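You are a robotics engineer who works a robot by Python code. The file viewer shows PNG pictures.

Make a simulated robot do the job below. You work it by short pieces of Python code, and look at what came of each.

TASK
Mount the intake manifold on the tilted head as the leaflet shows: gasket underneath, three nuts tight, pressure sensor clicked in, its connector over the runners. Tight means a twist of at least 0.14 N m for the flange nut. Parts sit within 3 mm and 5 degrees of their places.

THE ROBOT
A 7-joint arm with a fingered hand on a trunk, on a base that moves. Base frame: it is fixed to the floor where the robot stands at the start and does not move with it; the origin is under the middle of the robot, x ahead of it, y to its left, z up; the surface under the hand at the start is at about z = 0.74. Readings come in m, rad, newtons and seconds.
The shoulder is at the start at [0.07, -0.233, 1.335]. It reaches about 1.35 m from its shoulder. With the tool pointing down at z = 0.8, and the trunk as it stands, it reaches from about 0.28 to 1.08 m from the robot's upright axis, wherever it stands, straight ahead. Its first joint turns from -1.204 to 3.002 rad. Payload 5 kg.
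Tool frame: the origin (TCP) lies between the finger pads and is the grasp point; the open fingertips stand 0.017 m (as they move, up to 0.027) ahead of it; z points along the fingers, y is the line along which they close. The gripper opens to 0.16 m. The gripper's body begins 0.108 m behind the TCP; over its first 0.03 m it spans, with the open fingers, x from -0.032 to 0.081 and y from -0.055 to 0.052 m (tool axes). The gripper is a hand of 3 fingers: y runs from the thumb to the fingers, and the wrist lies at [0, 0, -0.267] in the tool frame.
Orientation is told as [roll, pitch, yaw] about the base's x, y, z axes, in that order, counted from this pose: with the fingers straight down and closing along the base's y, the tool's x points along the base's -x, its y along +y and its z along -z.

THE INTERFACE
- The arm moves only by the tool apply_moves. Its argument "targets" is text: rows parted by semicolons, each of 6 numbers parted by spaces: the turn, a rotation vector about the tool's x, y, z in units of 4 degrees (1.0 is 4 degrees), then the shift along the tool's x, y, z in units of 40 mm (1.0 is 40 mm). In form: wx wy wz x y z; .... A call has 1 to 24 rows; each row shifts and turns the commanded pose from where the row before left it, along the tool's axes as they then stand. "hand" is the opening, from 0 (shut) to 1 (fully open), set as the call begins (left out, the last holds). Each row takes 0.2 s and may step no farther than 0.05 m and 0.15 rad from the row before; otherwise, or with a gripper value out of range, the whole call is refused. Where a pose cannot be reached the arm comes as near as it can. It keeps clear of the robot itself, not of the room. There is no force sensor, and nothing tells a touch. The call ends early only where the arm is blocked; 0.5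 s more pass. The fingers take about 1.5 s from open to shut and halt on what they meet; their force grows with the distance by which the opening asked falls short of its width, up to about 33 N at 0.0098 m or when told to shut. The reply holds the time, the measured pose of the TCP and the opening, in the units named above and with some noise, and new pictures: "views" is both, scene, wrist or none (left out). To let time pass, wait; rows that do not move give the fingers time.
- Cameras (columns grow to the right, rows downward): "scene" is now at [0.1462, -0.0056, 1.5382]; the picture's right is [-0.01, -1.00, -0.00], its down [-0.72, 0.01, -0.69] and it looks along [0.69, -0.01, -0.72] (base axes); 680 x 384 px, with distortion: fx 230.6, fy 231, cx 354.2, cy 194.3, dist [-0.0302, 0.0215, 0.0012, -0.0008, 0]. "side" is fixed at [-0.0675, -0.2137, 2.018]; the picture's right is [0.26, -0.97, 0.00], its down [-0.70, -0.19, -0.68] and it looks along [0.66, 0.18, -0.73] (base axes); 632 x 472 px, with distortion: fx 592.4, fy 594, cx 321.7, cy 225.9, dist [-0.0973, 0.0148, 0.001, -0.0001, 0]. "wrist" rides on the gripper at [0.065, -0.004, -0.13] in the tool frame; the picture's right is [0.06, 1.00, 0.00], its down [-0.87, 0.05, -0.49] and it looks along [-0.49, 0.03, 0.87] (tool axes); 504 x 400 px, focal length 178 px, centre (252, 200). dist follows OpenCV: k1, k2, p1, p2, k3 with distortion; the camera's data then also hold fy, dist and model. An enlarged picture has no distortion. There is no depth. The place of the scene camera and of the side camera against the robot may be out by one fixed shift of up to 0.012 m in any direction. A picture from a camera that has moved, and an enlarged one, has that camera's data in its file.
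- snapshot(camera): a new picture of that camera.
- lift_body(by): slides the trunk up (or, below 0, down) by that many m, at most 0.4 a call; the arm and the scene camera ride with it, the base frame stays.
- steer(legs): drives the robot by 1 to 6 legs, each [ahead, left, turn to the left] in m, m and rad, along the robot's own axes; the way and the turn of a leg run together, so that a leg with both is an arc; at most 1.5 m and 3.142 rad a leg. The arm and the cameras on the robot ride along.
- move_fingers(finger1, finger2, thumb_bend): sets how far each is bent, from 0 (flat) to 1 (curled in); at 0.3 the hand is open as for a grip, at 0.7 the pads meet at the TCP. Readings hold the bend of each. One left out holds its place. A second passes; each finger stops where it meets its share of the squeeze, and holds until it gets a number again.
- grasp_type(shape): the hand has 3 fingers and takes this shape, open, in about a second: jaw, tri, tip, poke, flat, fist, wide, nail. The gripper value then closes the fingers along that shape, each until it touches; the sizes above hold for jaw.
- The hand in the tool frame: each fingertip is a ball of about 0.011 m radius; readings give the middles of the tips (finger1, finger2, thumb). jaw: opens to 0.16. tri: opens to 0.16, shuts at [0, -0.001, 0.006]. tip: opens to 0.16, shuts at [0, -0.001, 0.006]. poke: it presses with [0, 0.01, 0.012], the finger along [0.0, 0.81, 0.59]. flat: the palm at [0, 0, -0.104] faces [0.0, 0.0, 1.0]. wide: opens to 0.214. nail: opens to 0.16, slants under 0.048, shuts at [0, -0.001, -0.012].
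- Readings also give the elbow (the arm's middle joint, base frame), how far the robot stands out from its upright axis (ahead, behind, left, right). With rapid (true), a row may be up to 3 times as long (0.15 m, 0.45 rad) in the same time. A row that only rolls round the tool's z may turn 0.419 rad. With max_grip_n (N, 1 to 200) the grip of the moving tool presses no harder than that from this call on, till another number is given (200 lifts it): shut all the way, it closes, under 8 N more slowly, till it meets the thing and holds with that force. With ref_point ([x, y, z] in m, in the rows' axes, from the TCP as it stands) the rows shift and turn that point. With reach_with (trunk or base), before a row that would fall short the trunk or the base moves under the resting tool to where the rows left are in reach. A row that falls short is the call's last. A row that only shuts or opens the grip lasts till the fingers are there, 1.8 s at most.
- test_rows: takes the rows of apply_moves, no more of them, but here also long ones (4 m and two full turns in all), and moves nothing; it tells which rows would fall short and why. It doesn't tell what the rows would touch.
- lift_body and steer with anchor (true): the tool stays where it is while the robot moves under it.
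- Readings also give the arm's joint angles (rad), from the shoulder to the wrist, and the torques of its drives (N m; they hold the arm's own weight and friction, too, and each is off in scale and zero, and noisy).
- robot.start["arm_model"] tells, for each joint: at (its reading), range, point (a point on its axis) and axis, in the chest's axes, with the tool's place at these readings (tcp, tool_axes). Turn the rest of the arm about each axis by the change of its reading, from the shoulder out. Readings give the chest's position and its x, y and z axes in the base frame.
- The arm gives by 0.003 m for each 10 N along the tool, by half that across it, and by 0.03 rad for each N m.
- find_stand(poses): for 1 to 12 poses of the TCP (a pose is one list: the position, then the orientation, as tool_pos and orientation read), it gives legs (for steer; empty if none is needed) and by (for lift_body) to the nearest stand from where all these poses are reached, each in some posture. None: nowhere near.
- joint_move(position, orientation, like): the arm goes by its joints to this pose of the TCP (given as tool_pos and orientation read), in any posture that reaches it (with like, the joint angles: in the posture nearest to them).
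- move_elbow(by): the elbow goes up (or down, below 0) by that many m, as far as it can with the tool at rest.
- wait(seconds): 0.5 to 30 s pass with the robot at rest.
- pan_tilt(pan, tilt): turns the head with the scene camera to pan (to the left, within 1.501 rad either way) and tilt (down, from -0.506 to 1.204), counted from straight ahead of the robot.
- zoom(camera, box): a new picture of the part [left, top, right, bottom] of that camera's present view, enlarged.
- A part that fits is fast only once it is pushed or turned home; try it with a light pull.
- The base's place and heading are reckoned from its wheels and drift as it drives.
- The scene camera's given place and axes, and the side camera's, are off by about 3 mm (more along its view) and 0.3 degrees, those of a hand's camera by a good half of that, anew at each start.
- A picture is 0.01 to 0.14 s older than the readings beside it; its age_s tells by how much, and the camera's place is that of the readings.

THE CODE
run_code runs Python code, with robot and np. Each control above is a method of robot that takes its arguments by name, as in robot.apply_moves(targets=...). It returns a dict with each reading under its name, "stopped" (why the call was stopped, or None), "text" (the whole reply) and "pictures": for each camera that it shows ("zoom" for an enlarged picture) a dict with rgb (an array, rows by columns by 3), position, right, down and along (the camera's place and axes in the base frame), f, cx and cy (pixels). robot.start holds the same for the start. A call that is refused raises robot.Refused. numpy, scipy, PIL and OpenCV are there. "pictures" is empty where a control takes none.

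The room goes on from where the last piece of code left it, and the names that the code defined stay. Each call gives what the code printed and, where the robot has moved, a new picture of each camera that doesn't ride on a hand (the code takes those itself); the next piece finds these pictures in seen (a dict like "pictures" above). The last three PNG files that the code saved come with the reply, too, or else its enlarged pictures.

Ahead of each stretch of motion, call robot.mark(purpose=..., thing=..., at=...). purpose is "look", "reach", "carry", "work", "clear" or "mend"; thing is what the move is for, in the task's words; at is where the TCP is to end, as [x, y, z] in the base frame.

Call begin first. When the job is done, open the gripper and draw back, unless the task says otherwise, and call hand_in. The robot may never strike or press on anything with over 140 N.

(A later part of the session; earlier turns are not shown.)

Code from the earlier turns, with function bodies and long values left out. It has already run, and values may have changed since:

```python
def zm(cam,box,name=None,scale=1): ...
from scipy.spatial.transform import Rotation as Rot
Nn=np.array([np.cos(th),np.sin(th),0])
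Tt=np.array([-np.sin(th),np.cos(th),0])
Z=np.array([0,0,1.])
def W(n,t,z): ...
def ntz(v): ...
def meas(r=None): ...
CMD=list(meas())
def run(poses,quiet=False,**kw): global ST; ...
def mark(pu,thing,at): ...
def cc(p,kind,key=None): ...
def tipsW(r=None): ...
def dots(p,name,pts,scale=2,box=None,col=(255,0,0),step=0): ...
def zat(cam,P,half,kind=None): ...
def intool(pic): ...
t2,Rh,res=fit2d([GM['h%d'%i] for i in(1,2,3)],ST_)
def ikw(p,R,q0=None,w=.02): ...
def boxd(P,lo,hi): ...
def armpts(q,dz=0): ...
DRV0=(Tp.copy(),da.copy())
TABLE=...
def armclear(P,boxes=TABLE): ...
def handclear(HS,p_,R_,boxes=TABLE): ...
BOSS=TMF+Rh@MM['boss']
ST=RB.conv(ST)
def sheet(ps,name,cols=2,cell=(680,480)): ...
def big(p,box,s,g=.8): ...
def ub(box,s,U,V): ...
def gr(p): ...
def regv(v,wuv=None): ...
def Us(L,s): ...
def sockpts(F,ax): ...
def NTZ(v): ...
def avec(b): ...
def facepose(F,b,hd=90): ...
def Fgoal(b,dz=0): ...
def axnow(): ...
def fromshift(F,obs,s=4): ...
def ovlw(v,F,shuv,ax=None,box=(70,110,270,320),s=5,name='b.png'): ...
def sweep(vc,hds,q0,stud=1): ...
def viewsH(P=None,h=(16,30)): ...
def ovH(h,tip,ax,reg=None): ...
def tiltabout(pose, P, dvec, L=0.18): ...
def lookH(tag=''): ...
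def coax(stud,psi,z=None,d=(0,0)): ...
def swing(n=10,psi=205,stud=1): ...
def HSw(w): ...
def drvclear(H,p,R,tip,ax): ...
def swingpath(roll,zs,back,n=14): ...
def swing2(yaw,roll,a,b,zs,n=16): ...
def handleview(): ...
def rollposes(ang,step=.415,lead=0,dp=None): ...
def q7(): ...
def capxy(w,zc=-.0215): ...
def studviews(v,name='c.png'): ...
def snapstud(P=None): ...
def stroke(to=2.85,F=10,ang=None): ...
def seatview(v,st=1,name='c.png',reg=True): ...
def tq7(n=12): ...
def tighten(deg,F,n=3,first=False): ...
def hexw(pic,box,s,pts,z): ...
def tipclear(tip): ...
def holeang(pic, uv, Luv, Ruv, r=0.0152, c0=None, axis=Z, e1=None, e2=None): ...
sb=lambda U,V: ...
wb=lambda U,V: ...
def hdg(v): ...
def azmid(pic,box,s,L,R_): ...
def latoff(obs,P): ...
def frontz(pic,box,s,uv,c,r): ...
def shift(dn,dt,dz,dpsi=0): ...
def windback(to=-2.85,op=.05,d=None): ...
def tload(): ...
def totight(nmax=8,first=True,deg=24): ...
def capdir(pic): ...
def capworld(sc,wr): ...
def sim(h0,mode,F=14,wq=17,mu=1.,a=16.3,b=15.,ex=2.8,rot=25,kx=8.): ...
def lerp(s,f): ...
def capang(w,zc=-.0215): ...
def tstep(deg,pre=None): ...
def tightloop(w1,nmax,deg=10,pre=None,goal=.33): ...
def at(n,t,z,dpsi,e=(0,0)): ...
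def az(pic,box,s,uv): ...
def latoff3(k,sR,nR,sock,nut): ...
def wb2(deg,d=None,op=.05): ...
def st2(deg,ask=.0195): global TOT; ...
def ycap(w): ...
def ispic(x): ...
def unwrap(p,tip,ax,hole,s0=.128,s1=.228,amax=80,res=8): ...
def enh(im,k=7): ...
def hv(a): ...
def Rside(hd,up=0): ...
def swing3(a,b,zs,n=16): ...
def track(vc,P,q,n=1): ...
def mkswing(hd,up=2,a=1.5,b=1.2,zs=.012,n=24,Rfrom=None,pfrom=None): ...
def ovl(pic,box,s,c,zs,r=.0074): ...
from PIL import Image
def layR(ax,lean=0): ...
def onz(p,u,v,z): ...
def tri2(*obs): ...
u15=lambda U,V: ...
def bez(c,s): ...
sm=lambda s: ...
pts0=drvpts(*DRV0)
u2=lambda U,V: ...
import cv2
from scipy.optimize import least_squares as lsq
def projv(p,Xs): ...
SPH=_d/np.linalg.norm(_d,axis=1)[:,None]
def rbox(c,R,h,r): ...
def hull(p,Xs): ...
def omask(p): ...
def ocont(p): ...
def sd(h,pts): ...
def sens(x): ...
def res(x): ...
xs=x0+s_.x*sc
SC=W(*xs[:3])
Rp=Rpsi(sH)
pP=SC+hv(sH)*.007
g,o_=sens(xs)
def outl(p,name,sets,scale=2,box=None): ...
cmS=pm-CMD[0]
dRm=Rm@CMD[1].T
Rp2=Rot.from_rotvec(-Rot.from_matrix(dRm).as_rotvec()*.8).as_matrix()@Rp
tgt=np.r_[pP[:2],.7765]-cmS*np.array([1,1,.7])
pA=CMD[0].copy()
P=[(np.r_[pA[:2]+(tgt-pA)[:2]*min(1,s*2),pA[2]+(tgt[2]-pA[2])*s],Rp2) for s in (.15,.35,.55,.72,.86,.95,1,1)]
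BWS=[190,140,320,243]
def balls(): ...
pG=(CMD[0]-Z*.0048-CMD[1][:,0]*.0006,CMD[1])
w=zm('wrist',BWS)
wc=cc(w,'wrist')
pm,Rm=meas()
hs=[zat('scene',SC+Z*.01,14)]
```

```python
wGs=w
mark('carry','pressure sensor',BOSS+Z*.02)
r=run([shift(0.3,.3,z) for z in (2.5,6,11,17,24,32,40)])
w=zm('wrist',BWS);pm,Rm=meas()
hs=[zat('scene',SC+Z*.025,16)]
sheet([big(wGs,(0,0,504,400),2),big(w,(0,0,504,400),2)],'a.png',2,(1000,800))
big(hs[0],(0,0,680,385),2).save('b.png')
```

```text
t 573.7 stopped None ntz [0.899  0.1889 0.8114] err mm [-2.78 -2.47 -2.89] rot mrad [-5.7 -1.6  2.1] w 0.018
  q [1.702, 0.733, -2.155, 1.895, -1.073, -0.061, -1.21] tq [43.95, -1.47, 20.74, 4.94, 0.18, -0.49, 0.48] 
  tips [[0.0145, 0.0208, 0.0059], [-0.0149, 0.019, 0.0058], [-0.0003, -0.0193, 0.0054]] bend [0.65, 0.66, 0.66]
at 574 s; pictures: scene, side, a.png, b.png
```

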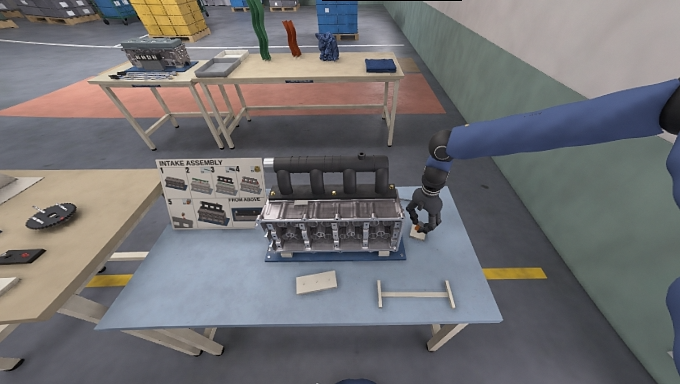

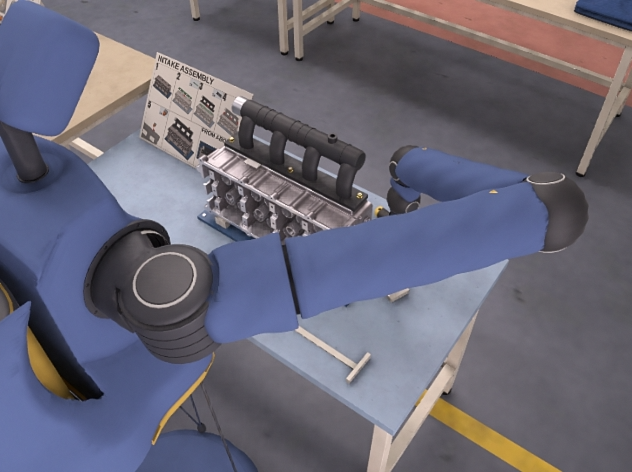

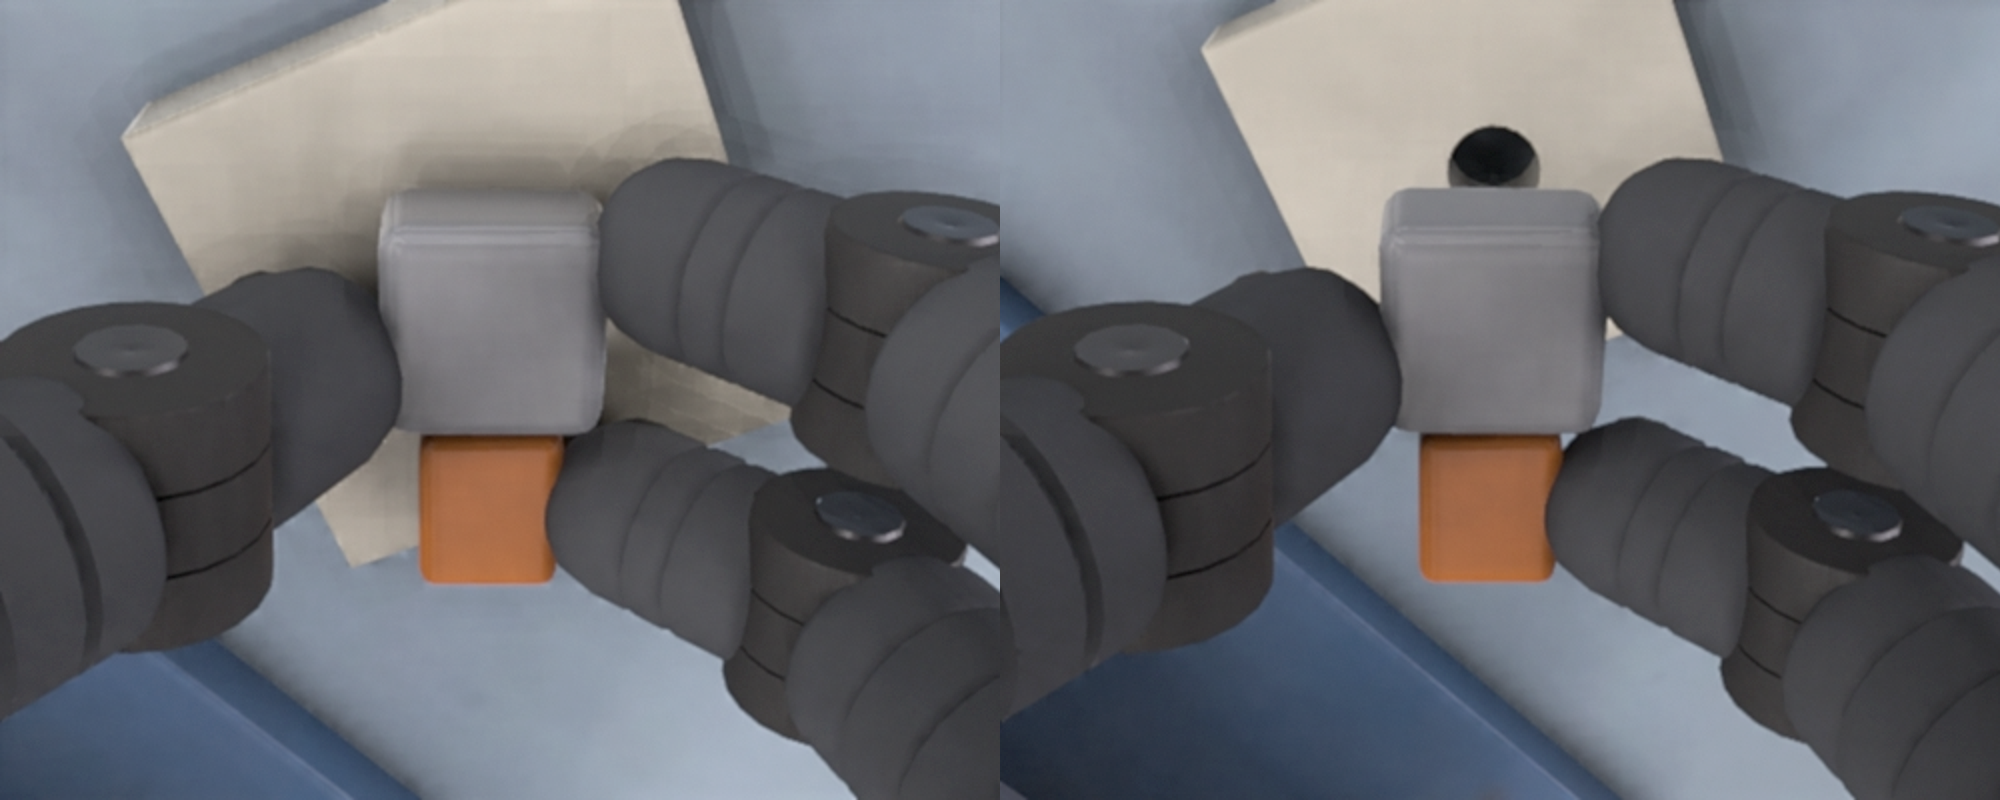

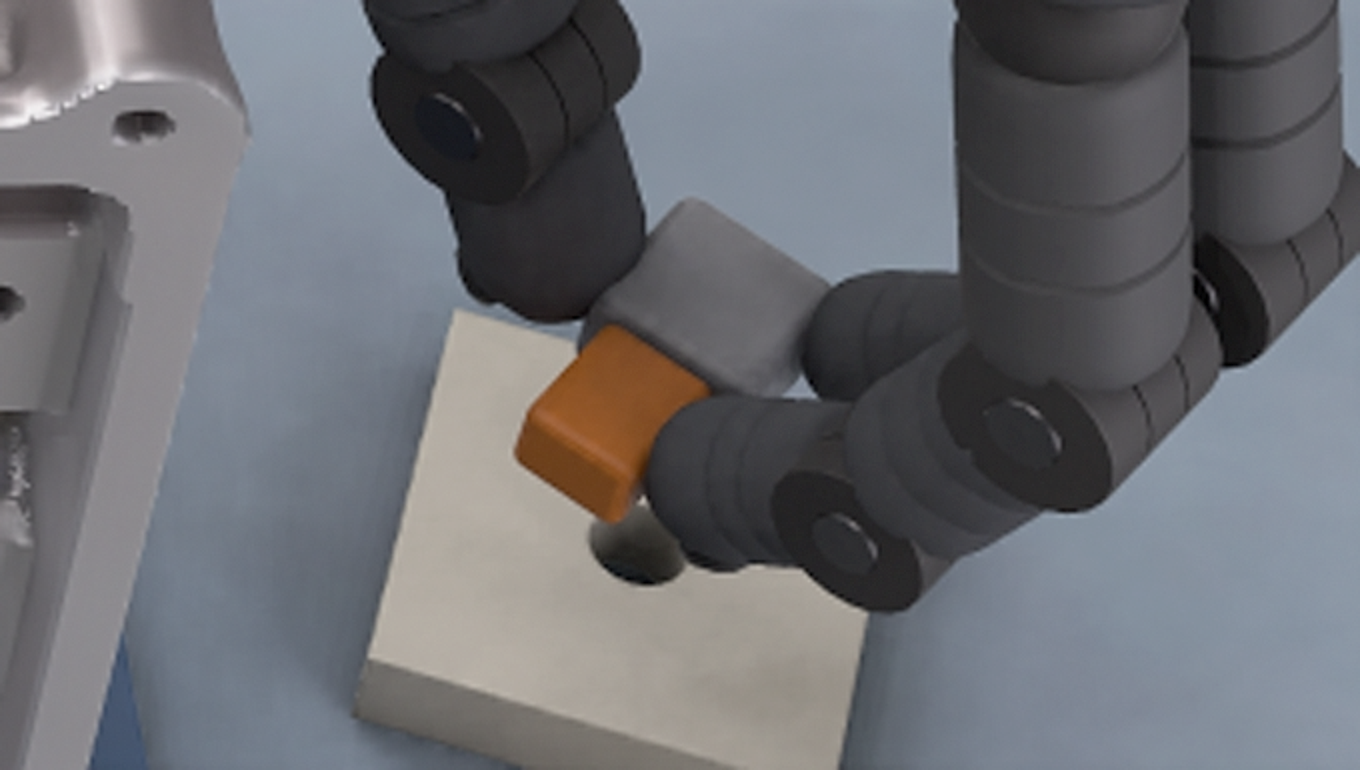

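```python
def sens2(c,R,od=(.0094,.008,.0055,.0015,.001)):
    return rbox(c,R,(.0119,.0119,.008),.0025),rbox(c+R@[.012+od[0],0,od[4]],R,od[:3],od[3])
wI=w;sI=hs[0];pI,RI=pm,Rm
gW_=np.array([u2(U-1000,V) for U,V in [(1383,215),(1389,196),(1405,188),(1490,189),(1580,191),(1595,199),(1380,250),(1383,290),(1606,330),(1604,380),(1602,415),(1590,431),(1412,431),(1398,420)]])
oW_=np.array([u2(U-1000,V) for U,V in [(1420,455),(1420,510),(1420,565),(1430,580),(1490,581),(1543,580),(1553,570),(1562,445)]])
gS_=np.array([u2(*p) for p in [(645,240),(680,203),(694,197),(710,203),(770,242),(820,275),(590,315),(579,345),(795,380)]])
oS_=np.array([u2(*p) for p in [(528,405),(568,364),(603,328),(616,323),(660,352),(700,378),(521,428),(514,453),(560,490),(603,521),(615,523),(630,510)]])
wT=intool(wI)
def poseT(x): return x[:3]*1e-3,Rot.from_rotvec(np.radians(x[3:6])).as_matrix()@np.diag([-1.,1,-1])
def resI(x):
    c,R=poseT(x);od=tuple(np.r_[x[8:11],1.5,x[11]]*1e-3);g,o=sens2(c,R,od);sp=dict(sI);sp['cx']+=x[6];sp['cy']+=x[7]
    return np.r_[sd(hull(wT,g),gW_),sd(hull(wT,o),oW_),sd(hull(sp,g@RI.T+pI),gS_),sd(hull(sp,o@RI.T+pI),oS_),x[6:8]*.15,(x[8:12]-[9.5,8,5.5,1])*.7]
def fitn(fun,x0,h=.05): 
    x0=np.array(x0,float);return lsq(fun,x0,jac=lambda y:np.array([(fun(y+h*e)-fun(y-h*e))/(2*h) for e in np.eye(len(x0))]).T,loss='soft_l1')
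s_=fitn(resI,[6.6,0,9.6,0,0,0,0,0,9.5,8,5.5,1]);xI=s_.x;print(xI.round(2),np.std(s_.fun))
print(np.sqrt(np.diag(np.linalg.inv(s_.jac.T@s_.jac))).round(2)*.5)
cT,RT=poseT(xI);odI=tuple(np.r_[xI[8:11],1.5,xI[11]]*1e-3);gT,oT=sens2(cT,RT,odI)
sheet([outl(wT,None,[gT,oT],2),outl(sI,None,[gT@RI.T+pI,oT@RI.T+pI],3,(200,60,530,326))],'a.png',2,(1000,800))
```

```text
[  5.13   1.42  11.1    1.78  -1.95  -1.78   2.12 -12.82   9.91   7.92   5.8    0.33] 0.9201660704170526
[0.175 0.05  0.39  0.465 1.26  0.14  0.71  1.265 0.085 0.05  0.175 0.58 ]
at 574 s; pictures: a.png
```

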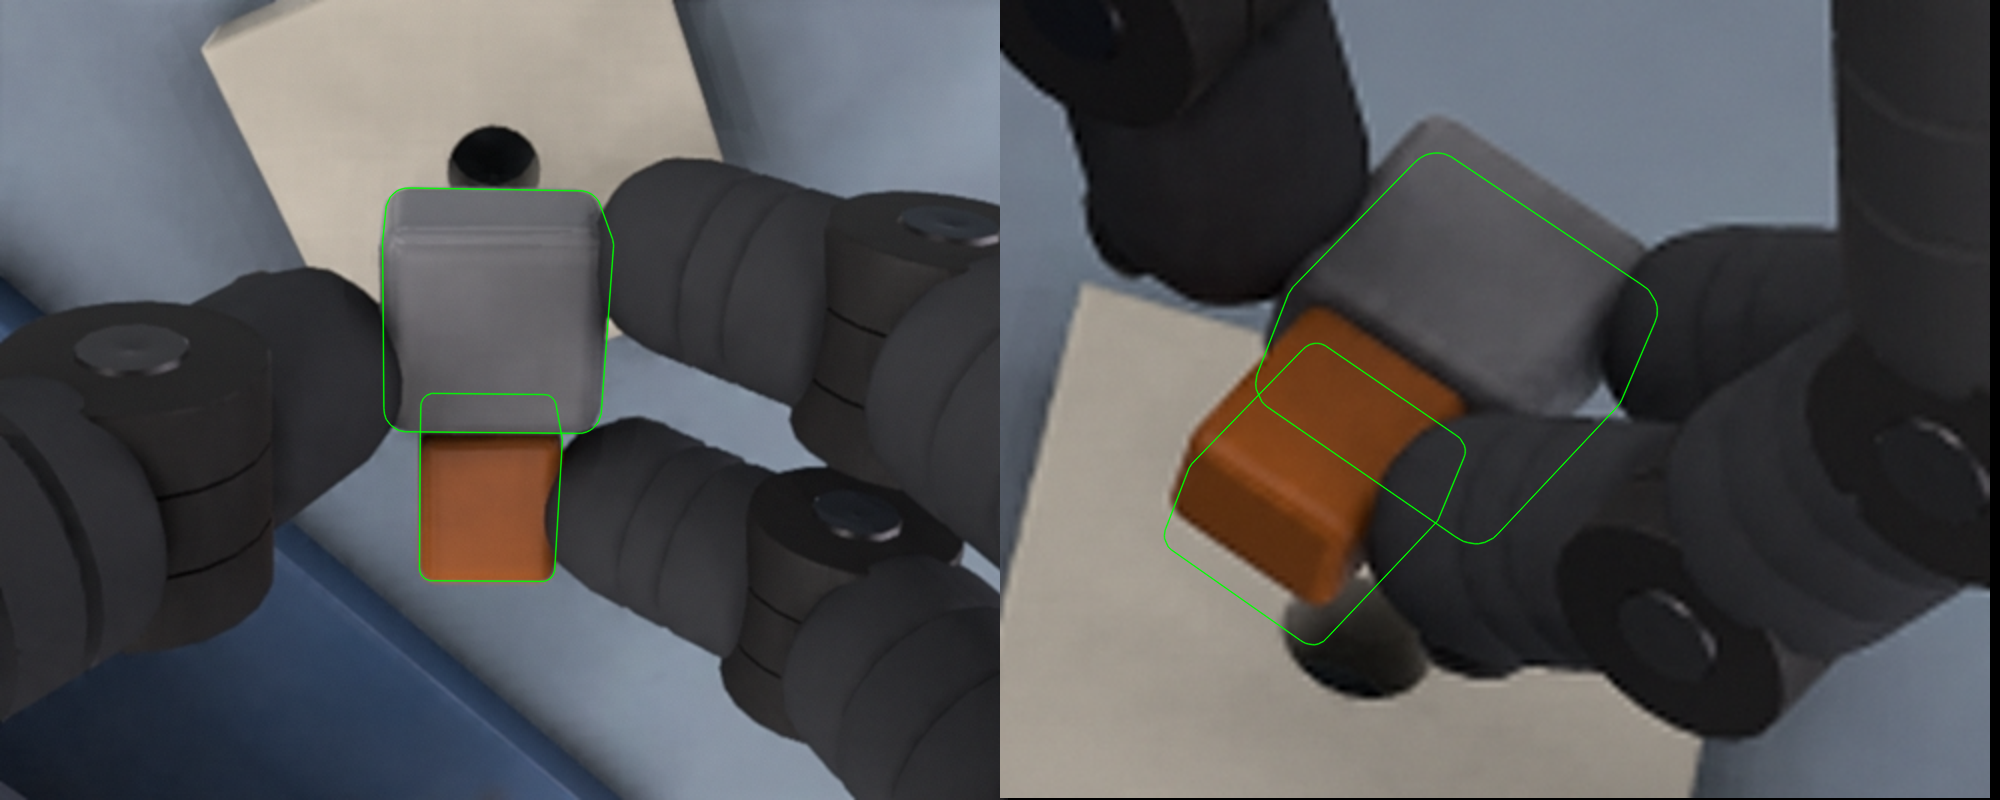

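```python
print(np.round(np.c_[Nn,Tt,Z].T@Rh,4))
fl=zm('scene',[255,140,410,227]);big(fl,(0,0,680,385),2).save('a.png')
lf2=zm('scene',[222,196,262,226]);big(lf2,(0,0,lf2['rgb'].shape[1],lf2['rgb'].shape[0]),2).save('b.png')
def resI2(x): 
    r_=resI(x);return np.r_[r_[:len(gW_)+len(oW_)],r_[len(gW_)+len(oW_):-6]*.5,x[6:8]*.02,r_[-4:],(x[2]-9.8)/.7,(x[3]-0)/1.2,(x[4]-0)/1.2]
s_=fitn(resI2,xI);xI=s_.x;print(xI.round(2),np.std(s_.fun))
cT,RT=poseT(xI);odI=tuple(np.r_[xI[8:11],1.5,xI[11]]*1e-3);gT,oT=sens2(cT,RT,odI)
```

```text
[[ 1. -0.  0.]
 [ 0.  1.  0.]
 [ 0.  0.  1.]]
[  5.24   1.42  10.66   1.17  -0.49  -1.88   1.26 -11.5    9.83   7.85   5.82   0.83] 0.7907980190425603
at 574 s; pictures: a.png, b.png
```

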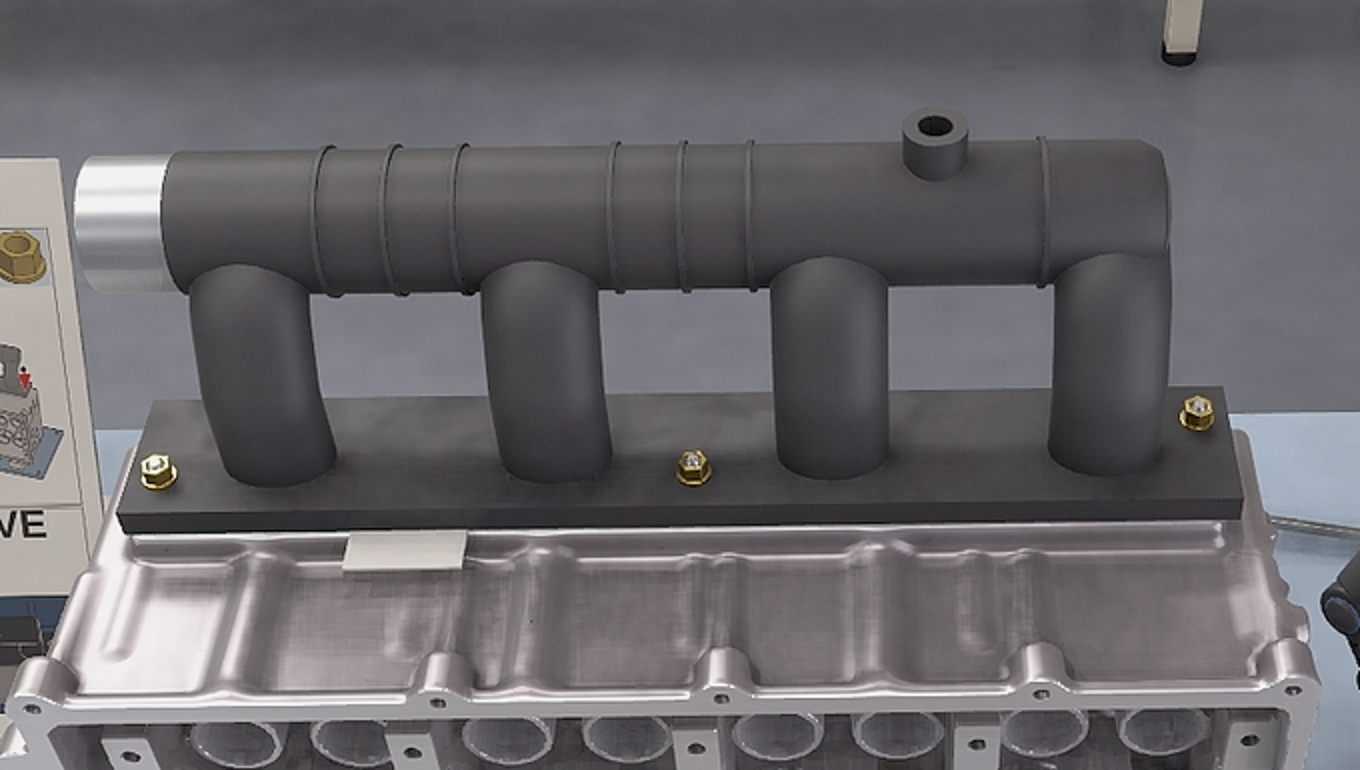

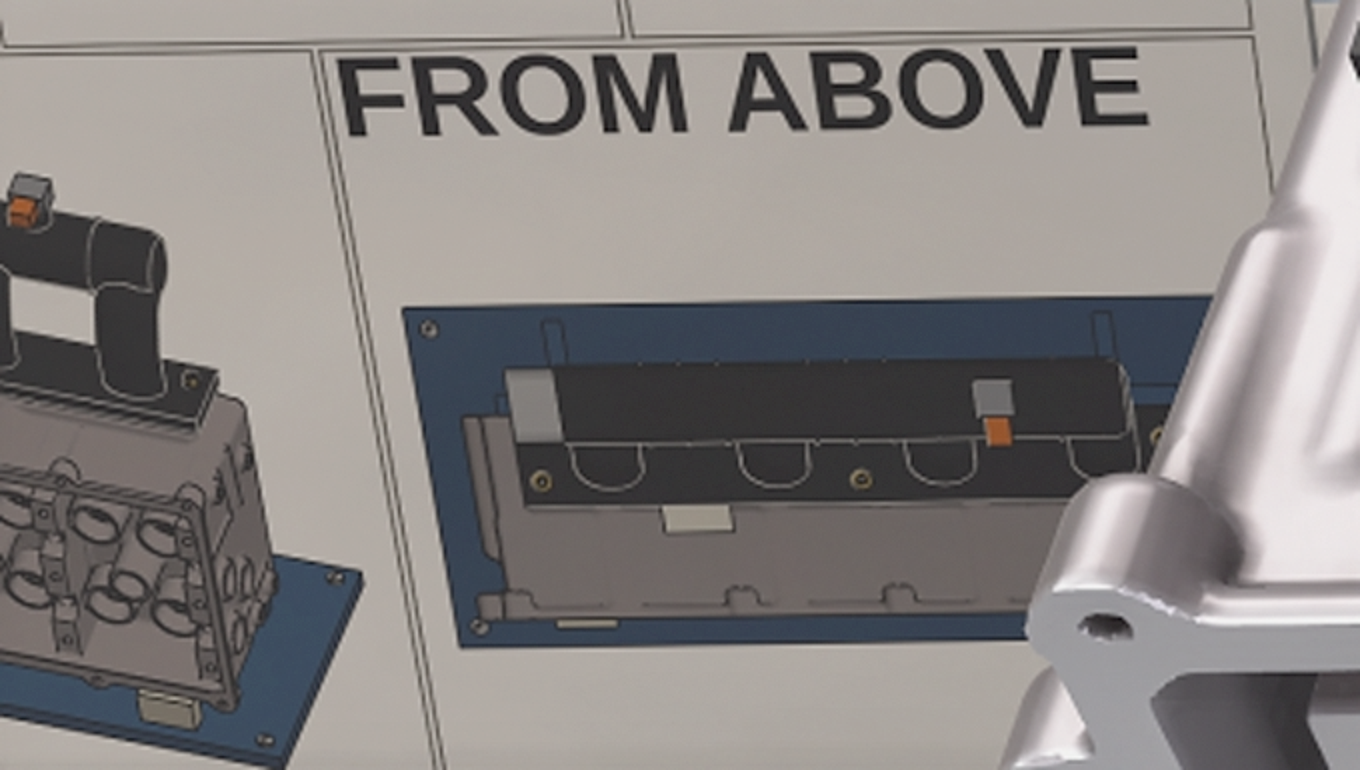

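```python
a_=onz(fl,*u2(117,514),.995);b_=onz(fl,*u2(1243,500),.995);c_=onz(fl,*u2(153,401),.995);d_=onz(fl,*u2(1224,387),.995)
print(hdg(a_-b_),hdg(c_-d_),ntz(onz(fl,*u2(935,126),1.1183)))
RsG=np.c_[hv(180),hv(270),Z];RB_=RsG@RT.T
def toolfor_s(h,dn=0,dt=0): return BOSS+Z*(h+.008)+Nn*dn+Tt*dt-RB_@cT   # h: sensor underside over the boss top
pHv=toolfor_s(.050)-np.array([0,0,-.0025])+Nn*.002
pA,RA=CMD[0].copy(),CMD[1].copy();rvb=Rot.from_matrix(RB_@RA.T).as_rotvec()
P=[]
for s in np.linspace(0,1,23)[1:]:
    s2=.45*s+.55*s*s*(3-2*s)
    P.append((bez([pA,W(.90,.13,1.10),W(.92,.22,1.28),pHv+Z*.02-Tt*.04,pHv],s2),Rot.from_rotvec(rvb*np.clip((s2-.2)/.7,0,1)).as_matrix()@RA))
q=np.array(ST['joint angles']);out=[]
for p,R in P:
    q,e=ikw(p,R,q);stem=p+R@(cT+[0,0,.025])
    out.append((round(e,4),armclear(armpts(q)),handclear(HSw(.02),p,R,TABLE[5:]),round(min(boxd(stem[None],lo,hi)[0] for lo,hi in TABLE[5:])*1e3)))
print(out,max(np.linalg.norm(a[0]-b[0]) for a,b in zip([(pA,RA)]+P[:-1],P)))
assert min(o[2] for o in out)>=15 and min(o[3] for o in out)>=25 and max(o[0] for o in out)<1e-3
r=run(P)
w=zm('wrist',BWS);wc=cc(w,'wrist');pm,Rm=meas()
def bossm(c=None): 
    c=BOSS if c is None else c
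    return [np.array([c+rr*hv(a) for a in range(0,360,10)]) for rr in (.0052,.010)]
outl(wc,'a.png',bossm()+[gT@Rm.T+pm,oT@Rm.T+pm])
hs=[zat('scene',BOSS+Z*.03,20),zat('side',BOSS+Z*.03,35)]
outl(hs[0],'b.png',bossm()+[gT@Rm.T+pm,oT@Rm.T+pm],2);outl(hs[1],'c.png',bossm()+[gT@Rm.T+pm,oT@Rm.T+pm],2)
```

```text
89.96182676206104 90.04405777928905 [0.9478 0.4177 1.1183]
[(np.float64(0.0), 98, 23, 83), (np.float64(0.0), 114, 28, 89), (np.float64(0.0), 130, 33, 93), (np.float64(0.0), 151, 38, 95), (np.float64(0.0), 176, 55, 95), (np.float64(0.0), 203, 71, 92), (np.float64(0.0), 229, 89, 95), (np.float64(0.0), 254, 92, 109), (np.float64(0.0), 275, 92, 126), (np.float64(0.0), 293, 90, 112), (np.float64(0.0), 306, 86, 97), (np.float64(0.0), 316, 85, 86), (np.float64(0.0), 322, 86, 76), (np.float64(0.0), 325, 88, 70), (np.float64(0.0), 326, 89, 68), (np.float64(0.0), 324, 87, 66), (np.float64(0.0), 320, 83, 63), (np.float64(0.0), 316, 79, 59), (np.float64(0.0), 312, 75, 55), (np.float64(0.0), 308, 71, 51), (np.float64(0.0), 305, 68, 48), (np.float64(0.0), 303, 66, 46)] 0.04107452382611245
t 578.3 stopped None ntz [0.9427 0.4248 1.1855] err mm [-4.67  0.4  -3.88] rot mrad [-7.9 -1.9  2.2] w 0.0175
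  q [2.238, 0.319, -2.089, 1.817, -1.173, 0.524, -1.677] tq [44.74, 1.18, 20.19, -3.24, 0.05, -0.66, 0.46] 
  tips [[0.0145, 0.0208, 0.0059], [-0.0147, 0.0183, 0.0048], [0.0003, -0.0202, 0.0054]] bend [0.65, 0.66, 0.66]
at 578 s; pictures: scene, side, a.png, b.png, c.png
```

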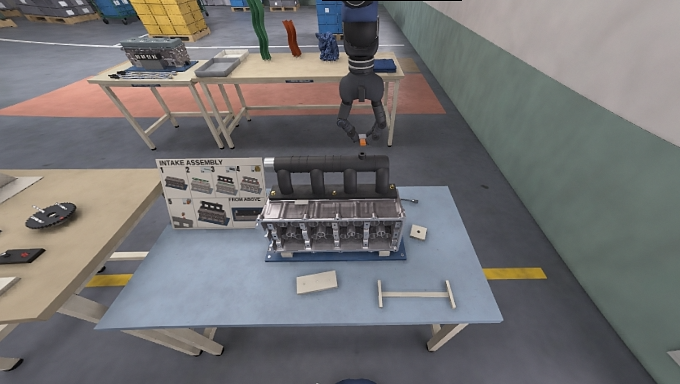

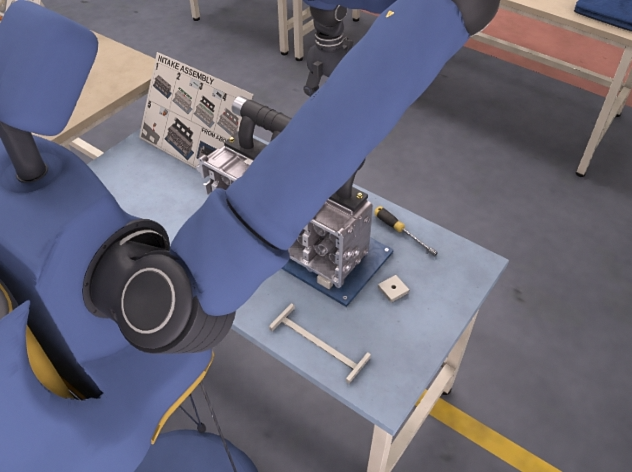

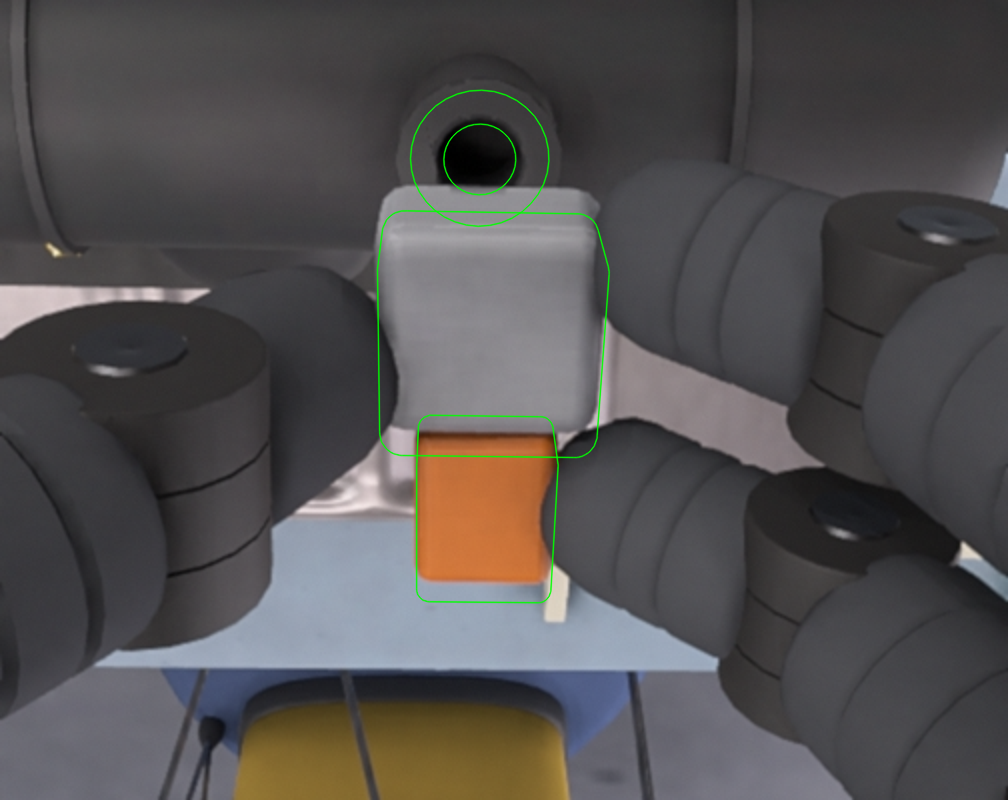

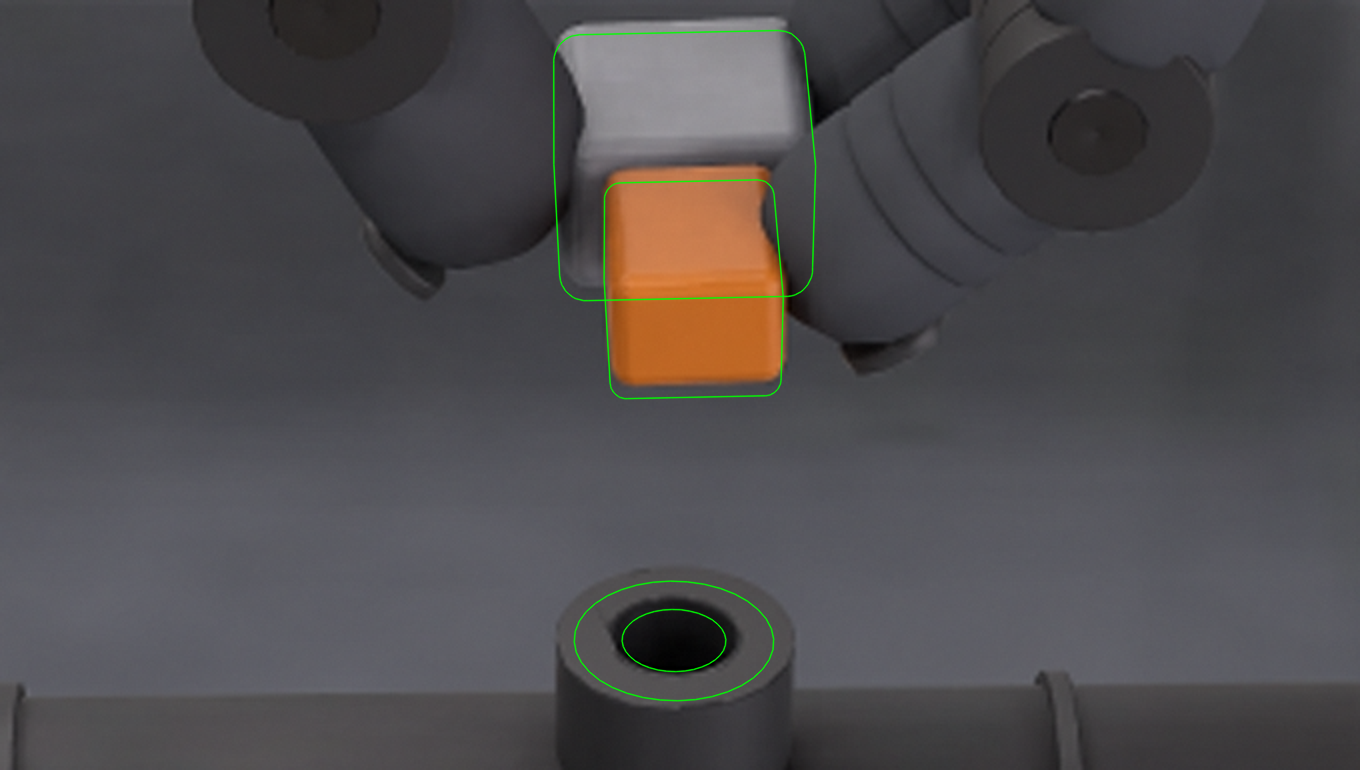

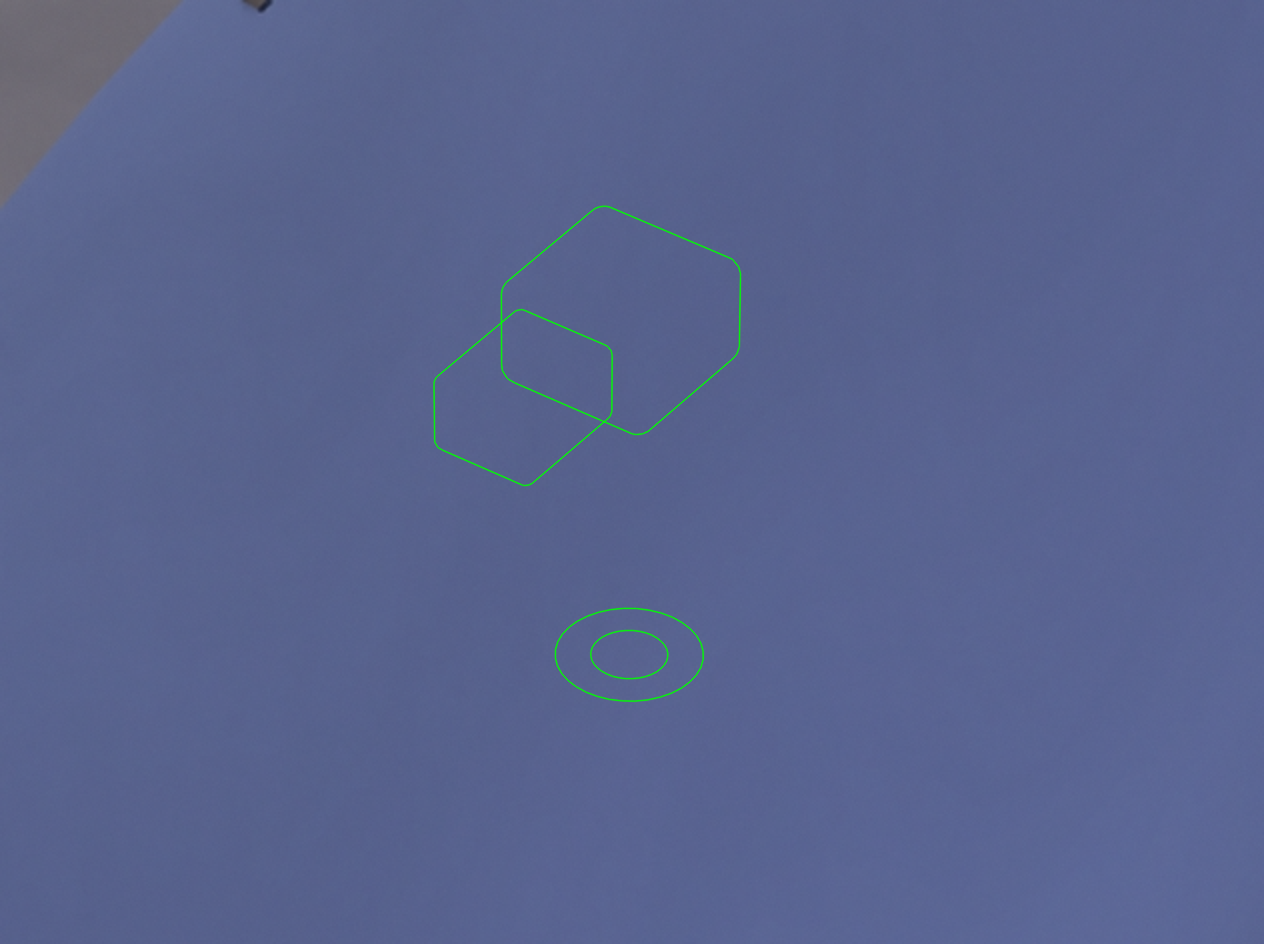

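```python
BW6=[210,146,300,217]
w6=zm('wrist',BW6);s6=zat('scene',BOSS+Z*.03,20)
big(w6,(0,0,504,400),3).save('a.png');big(s6,(230,0,450,385),4).save('b.png')
```

```text
at 578 s; pictures: a.png, b.png
```

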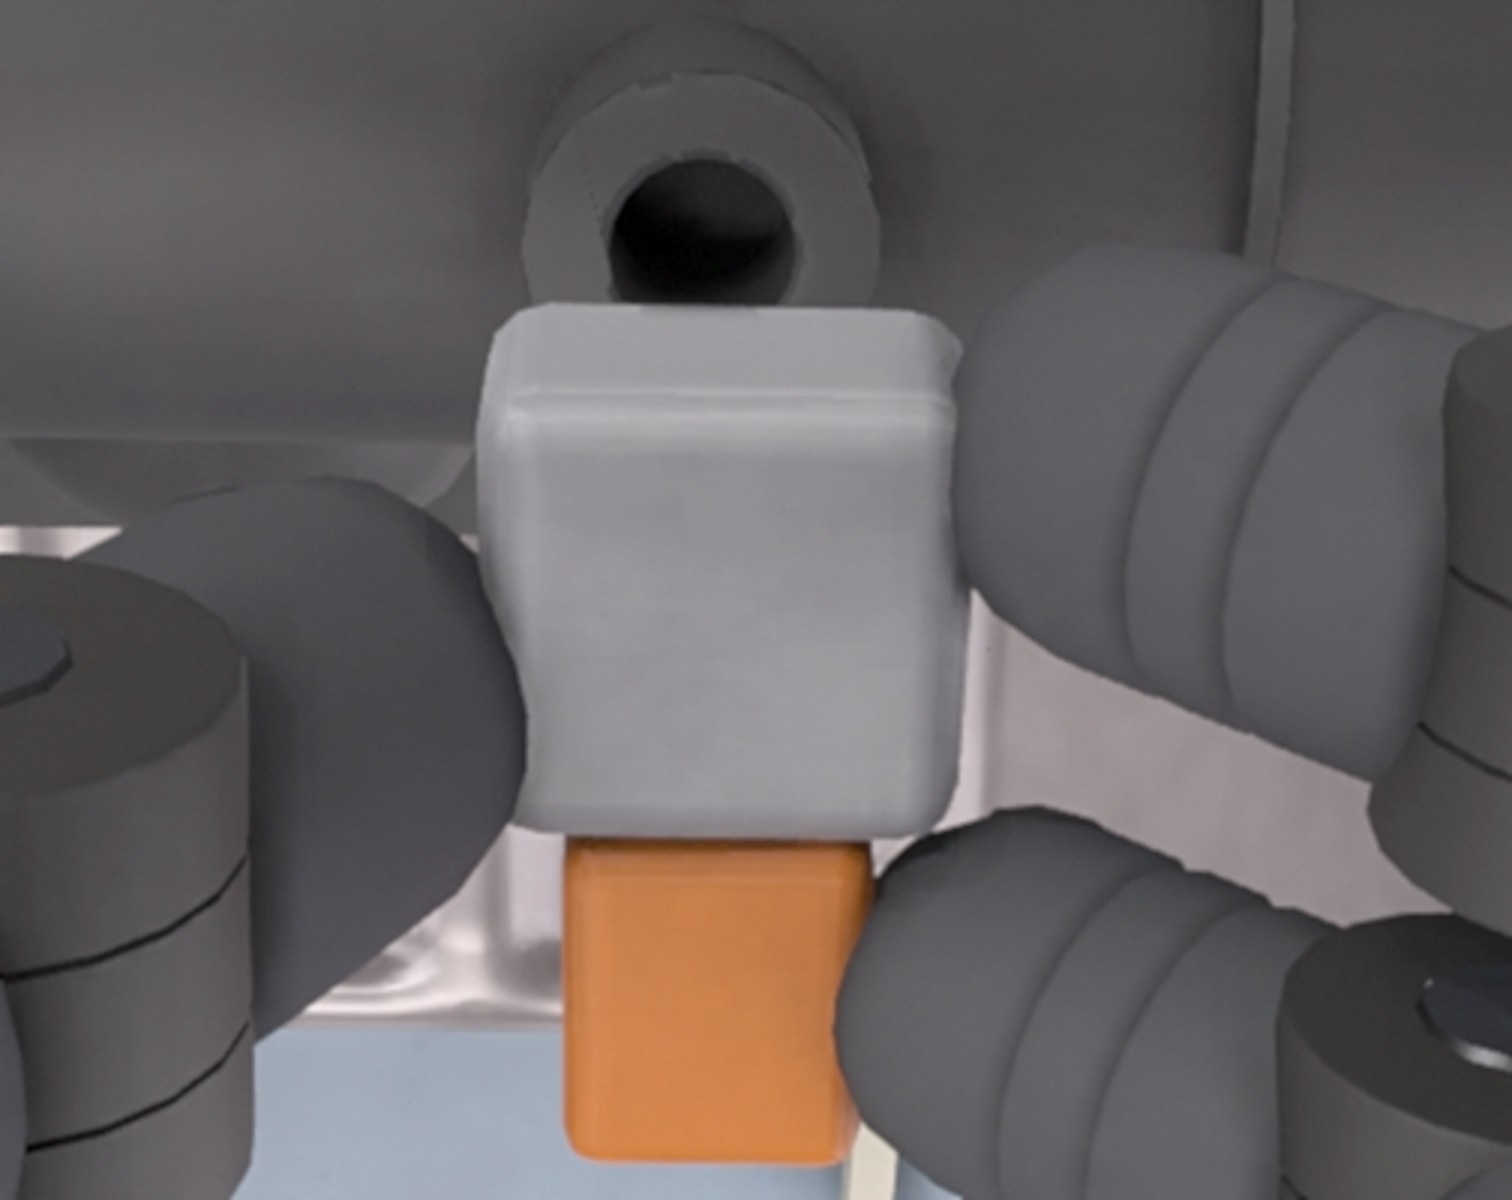

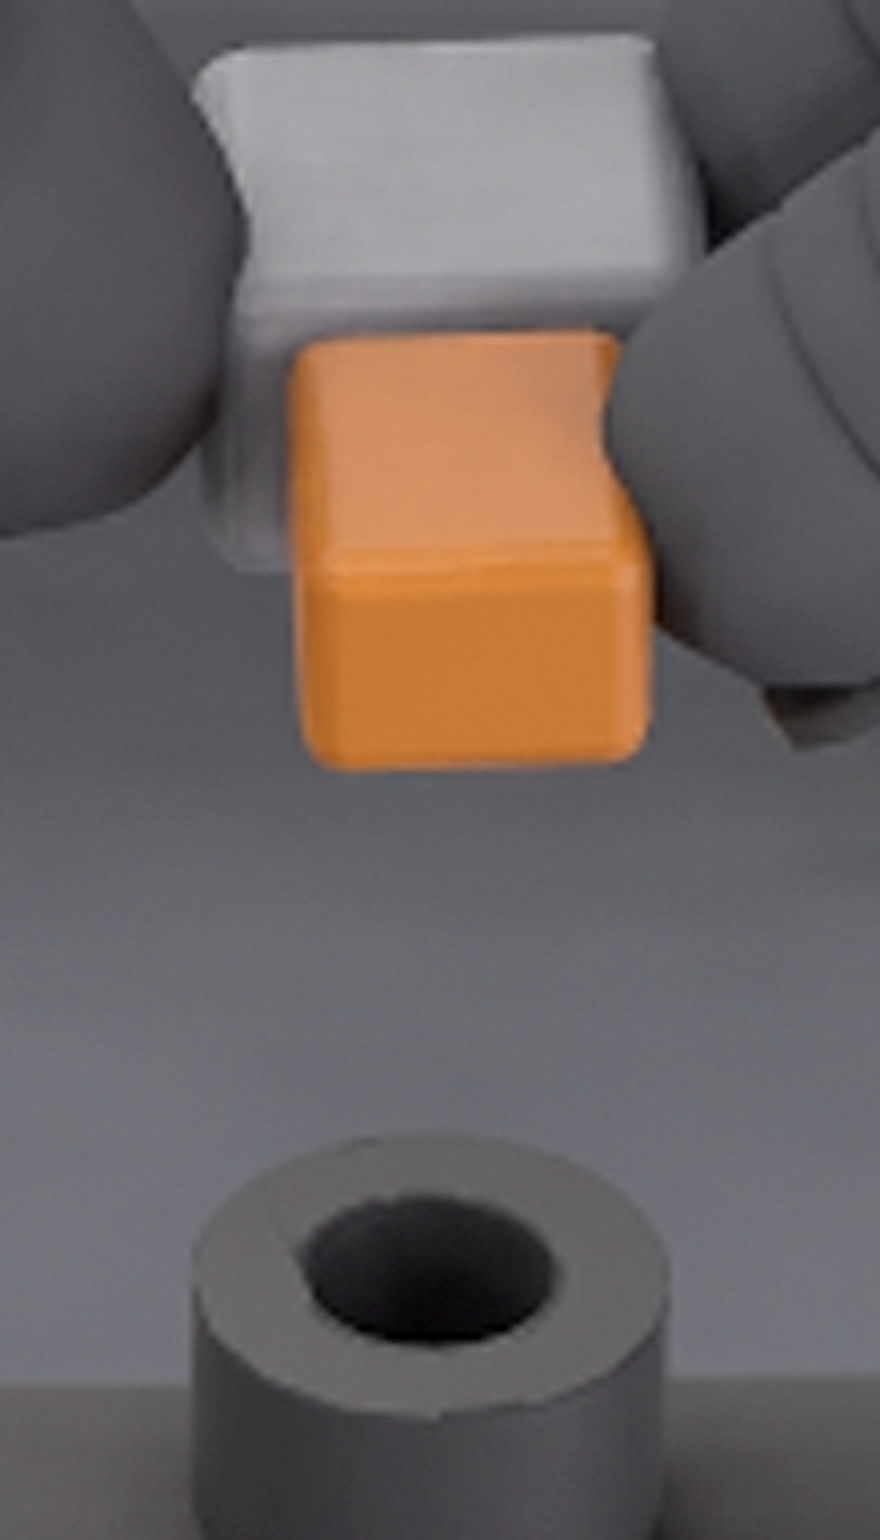

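```python
U3=lambda L:np.array([((U+.5)/3-.5,(V+.5)/3-.5) for U,V in L]);b6=(230,0,450,385)
U4=lambda L,b=b6:np.array([ub(b,4,*p) for p in L])
gW6=U3([(549,303),(640,304),(800,308),(910,310),(940,320),(960,342),(520,312),(497,333),(484,385),(477,440),(479,520),(970,610),(963,700),(957,780),(945,815),(920,834),(890,837),(545,832),(520,825)])
oW6=U3([(565,870),(563,1000),(564,1120),(575,1152),(600,1163),(710,1165),(820,1166),(845,1155),(873,865)])
bW6=U3([(526,290),(523,240),(535,180),(565,130),(610,95),(690,72),(770,84),(830,126),(868,185),(880,240),(874,295)])
gS6=U4([(196,85),(215,60),(250,46),(430,40),(620,34),(650,42),(706,230),(201,470),(207,530),(228,562),(260,573)])
oS6=U4([(290,390),(300,352),(330,338),(460,334),(595,330),(292,520),(298,650),(302,730),(318,762),(345,772),(480,769),(615,763),(643,745),(653,700),(654,630)])
bS6=U4([(192,1275),(210,1220),(260,1170),(340,1139),(430,1129),(520,1139),(600,1170),(650,1215),(671,1272),(650,1330),(595,1378),(520,1405),(430,1416),(340,1406),(265,1376),(210,1328)])
CIR=np.array([hv(a) for a in range(0,360,4)])
def fitrel(wp,sp_,gW,oW,bW,gS,oS,bS,x0,free=True):
    wT=intool(wp);pm,Rm=meas()
    def unpack(x):
        c,R=poseT(x[:6]);p=pm+x[6:9]*1e-3;Rt=Rot.from_rotvec(np.radians(x[9:12])).as_matrix()@Rm
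        od=tuple(np.r_[x[15:18],1.5,x[18]]*1e-3);g=rbox(c,R,x[19:22]*1e-3,.0025);o=rbox(c+R@[x[19]*1e-3+od[0],0,od[4]],R,od[:3],od[3])
        sp=dict(sp_);sp['cx']+=x[12];sp['cy']+=x[13];return c,R,p,Rt,g,o,sp,BOSS+CIR*x[14]*1e-3
    def res(x):
        c,R,p,Rt,g,o,sp,b=unpack(x);k_=1 if free else 20
        return np.r_[sd(hull(wT,g),gW),sd(hull(wT,o),oW),sd(hull(wT,(b-p)@Rt),bW),sd(hull(sp,g@Rt.T+p),gS),sd(hull(sp,o@Rt.T+p),oS),sd(hull(sp,b),bS),
          x[9:12]/.4*.5,x[6:9]/5*.5,(x[14:22]-x0[14:22])/np.array([.2,.5,.3,.5,.7,.2,.2,.3])*.5*k_,(x[3:5]-x0[3:5])/(1.5 if free else .7)*.5]
    s=fitn(res,x0,.03);x=s.x;c,R,p,Rt,g,o,sp,b=unpack(x)
    cw=p+Rt@c;Rw=Rt@R;bot=cw-Rw[:,2]*x[21]*1e-3;tip=bot-Rw[:,2]*.012;F=np.c_[Nn,Tt,Z]
    print('x',x.round(2),'rms %.2f'%np.std(s.fun));print('underside rel boss',((bot-BOSS)@F*1e3).round(2),'stem end',((tip-BOSS)@F*1e3).round(2),'heading %.2f'%(hdg(Rw[:,0])%360),'up lean deg',np.degrees(Rw[:,2]@F)[:2].round(2))
    ims=[outl(wT,None,[g,o,(b-p)@Rt],2),outl(sp,None,[g@Rt.T+p,o@Rt.T+p,b],2,(180,0,500,385))];sheet(ims,'c.png',2,(1000,800))
    return x,(bot-BOSS)@F,Rw
x0=np.r_[xI[:6],0,0,0,0,0,0,0,0,12,10,8,6,.5,12,12,8]
xR,rel,Rw=fitrel(w6,s6,gW6,oW6,bW6,gS6,oS6,bS6,x0)
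```

```text
x [ 5.32  0.99 10.99  0.48 -0.41 -2.06  2.47 -1.62 -0.62  0.16  0.   -0.17  0.86 -2.39 12.01 10.24  7.94  5.63  0.98 11.85 11.93  7.91] rms 0.43
underside rel boss [ 0.33 -0.03 47.77] stem end [ 0.35 -0.23 35.77] heading 180.14 up lean deg [-0.12  0.99]
at 578 s; pictures: c.png
```

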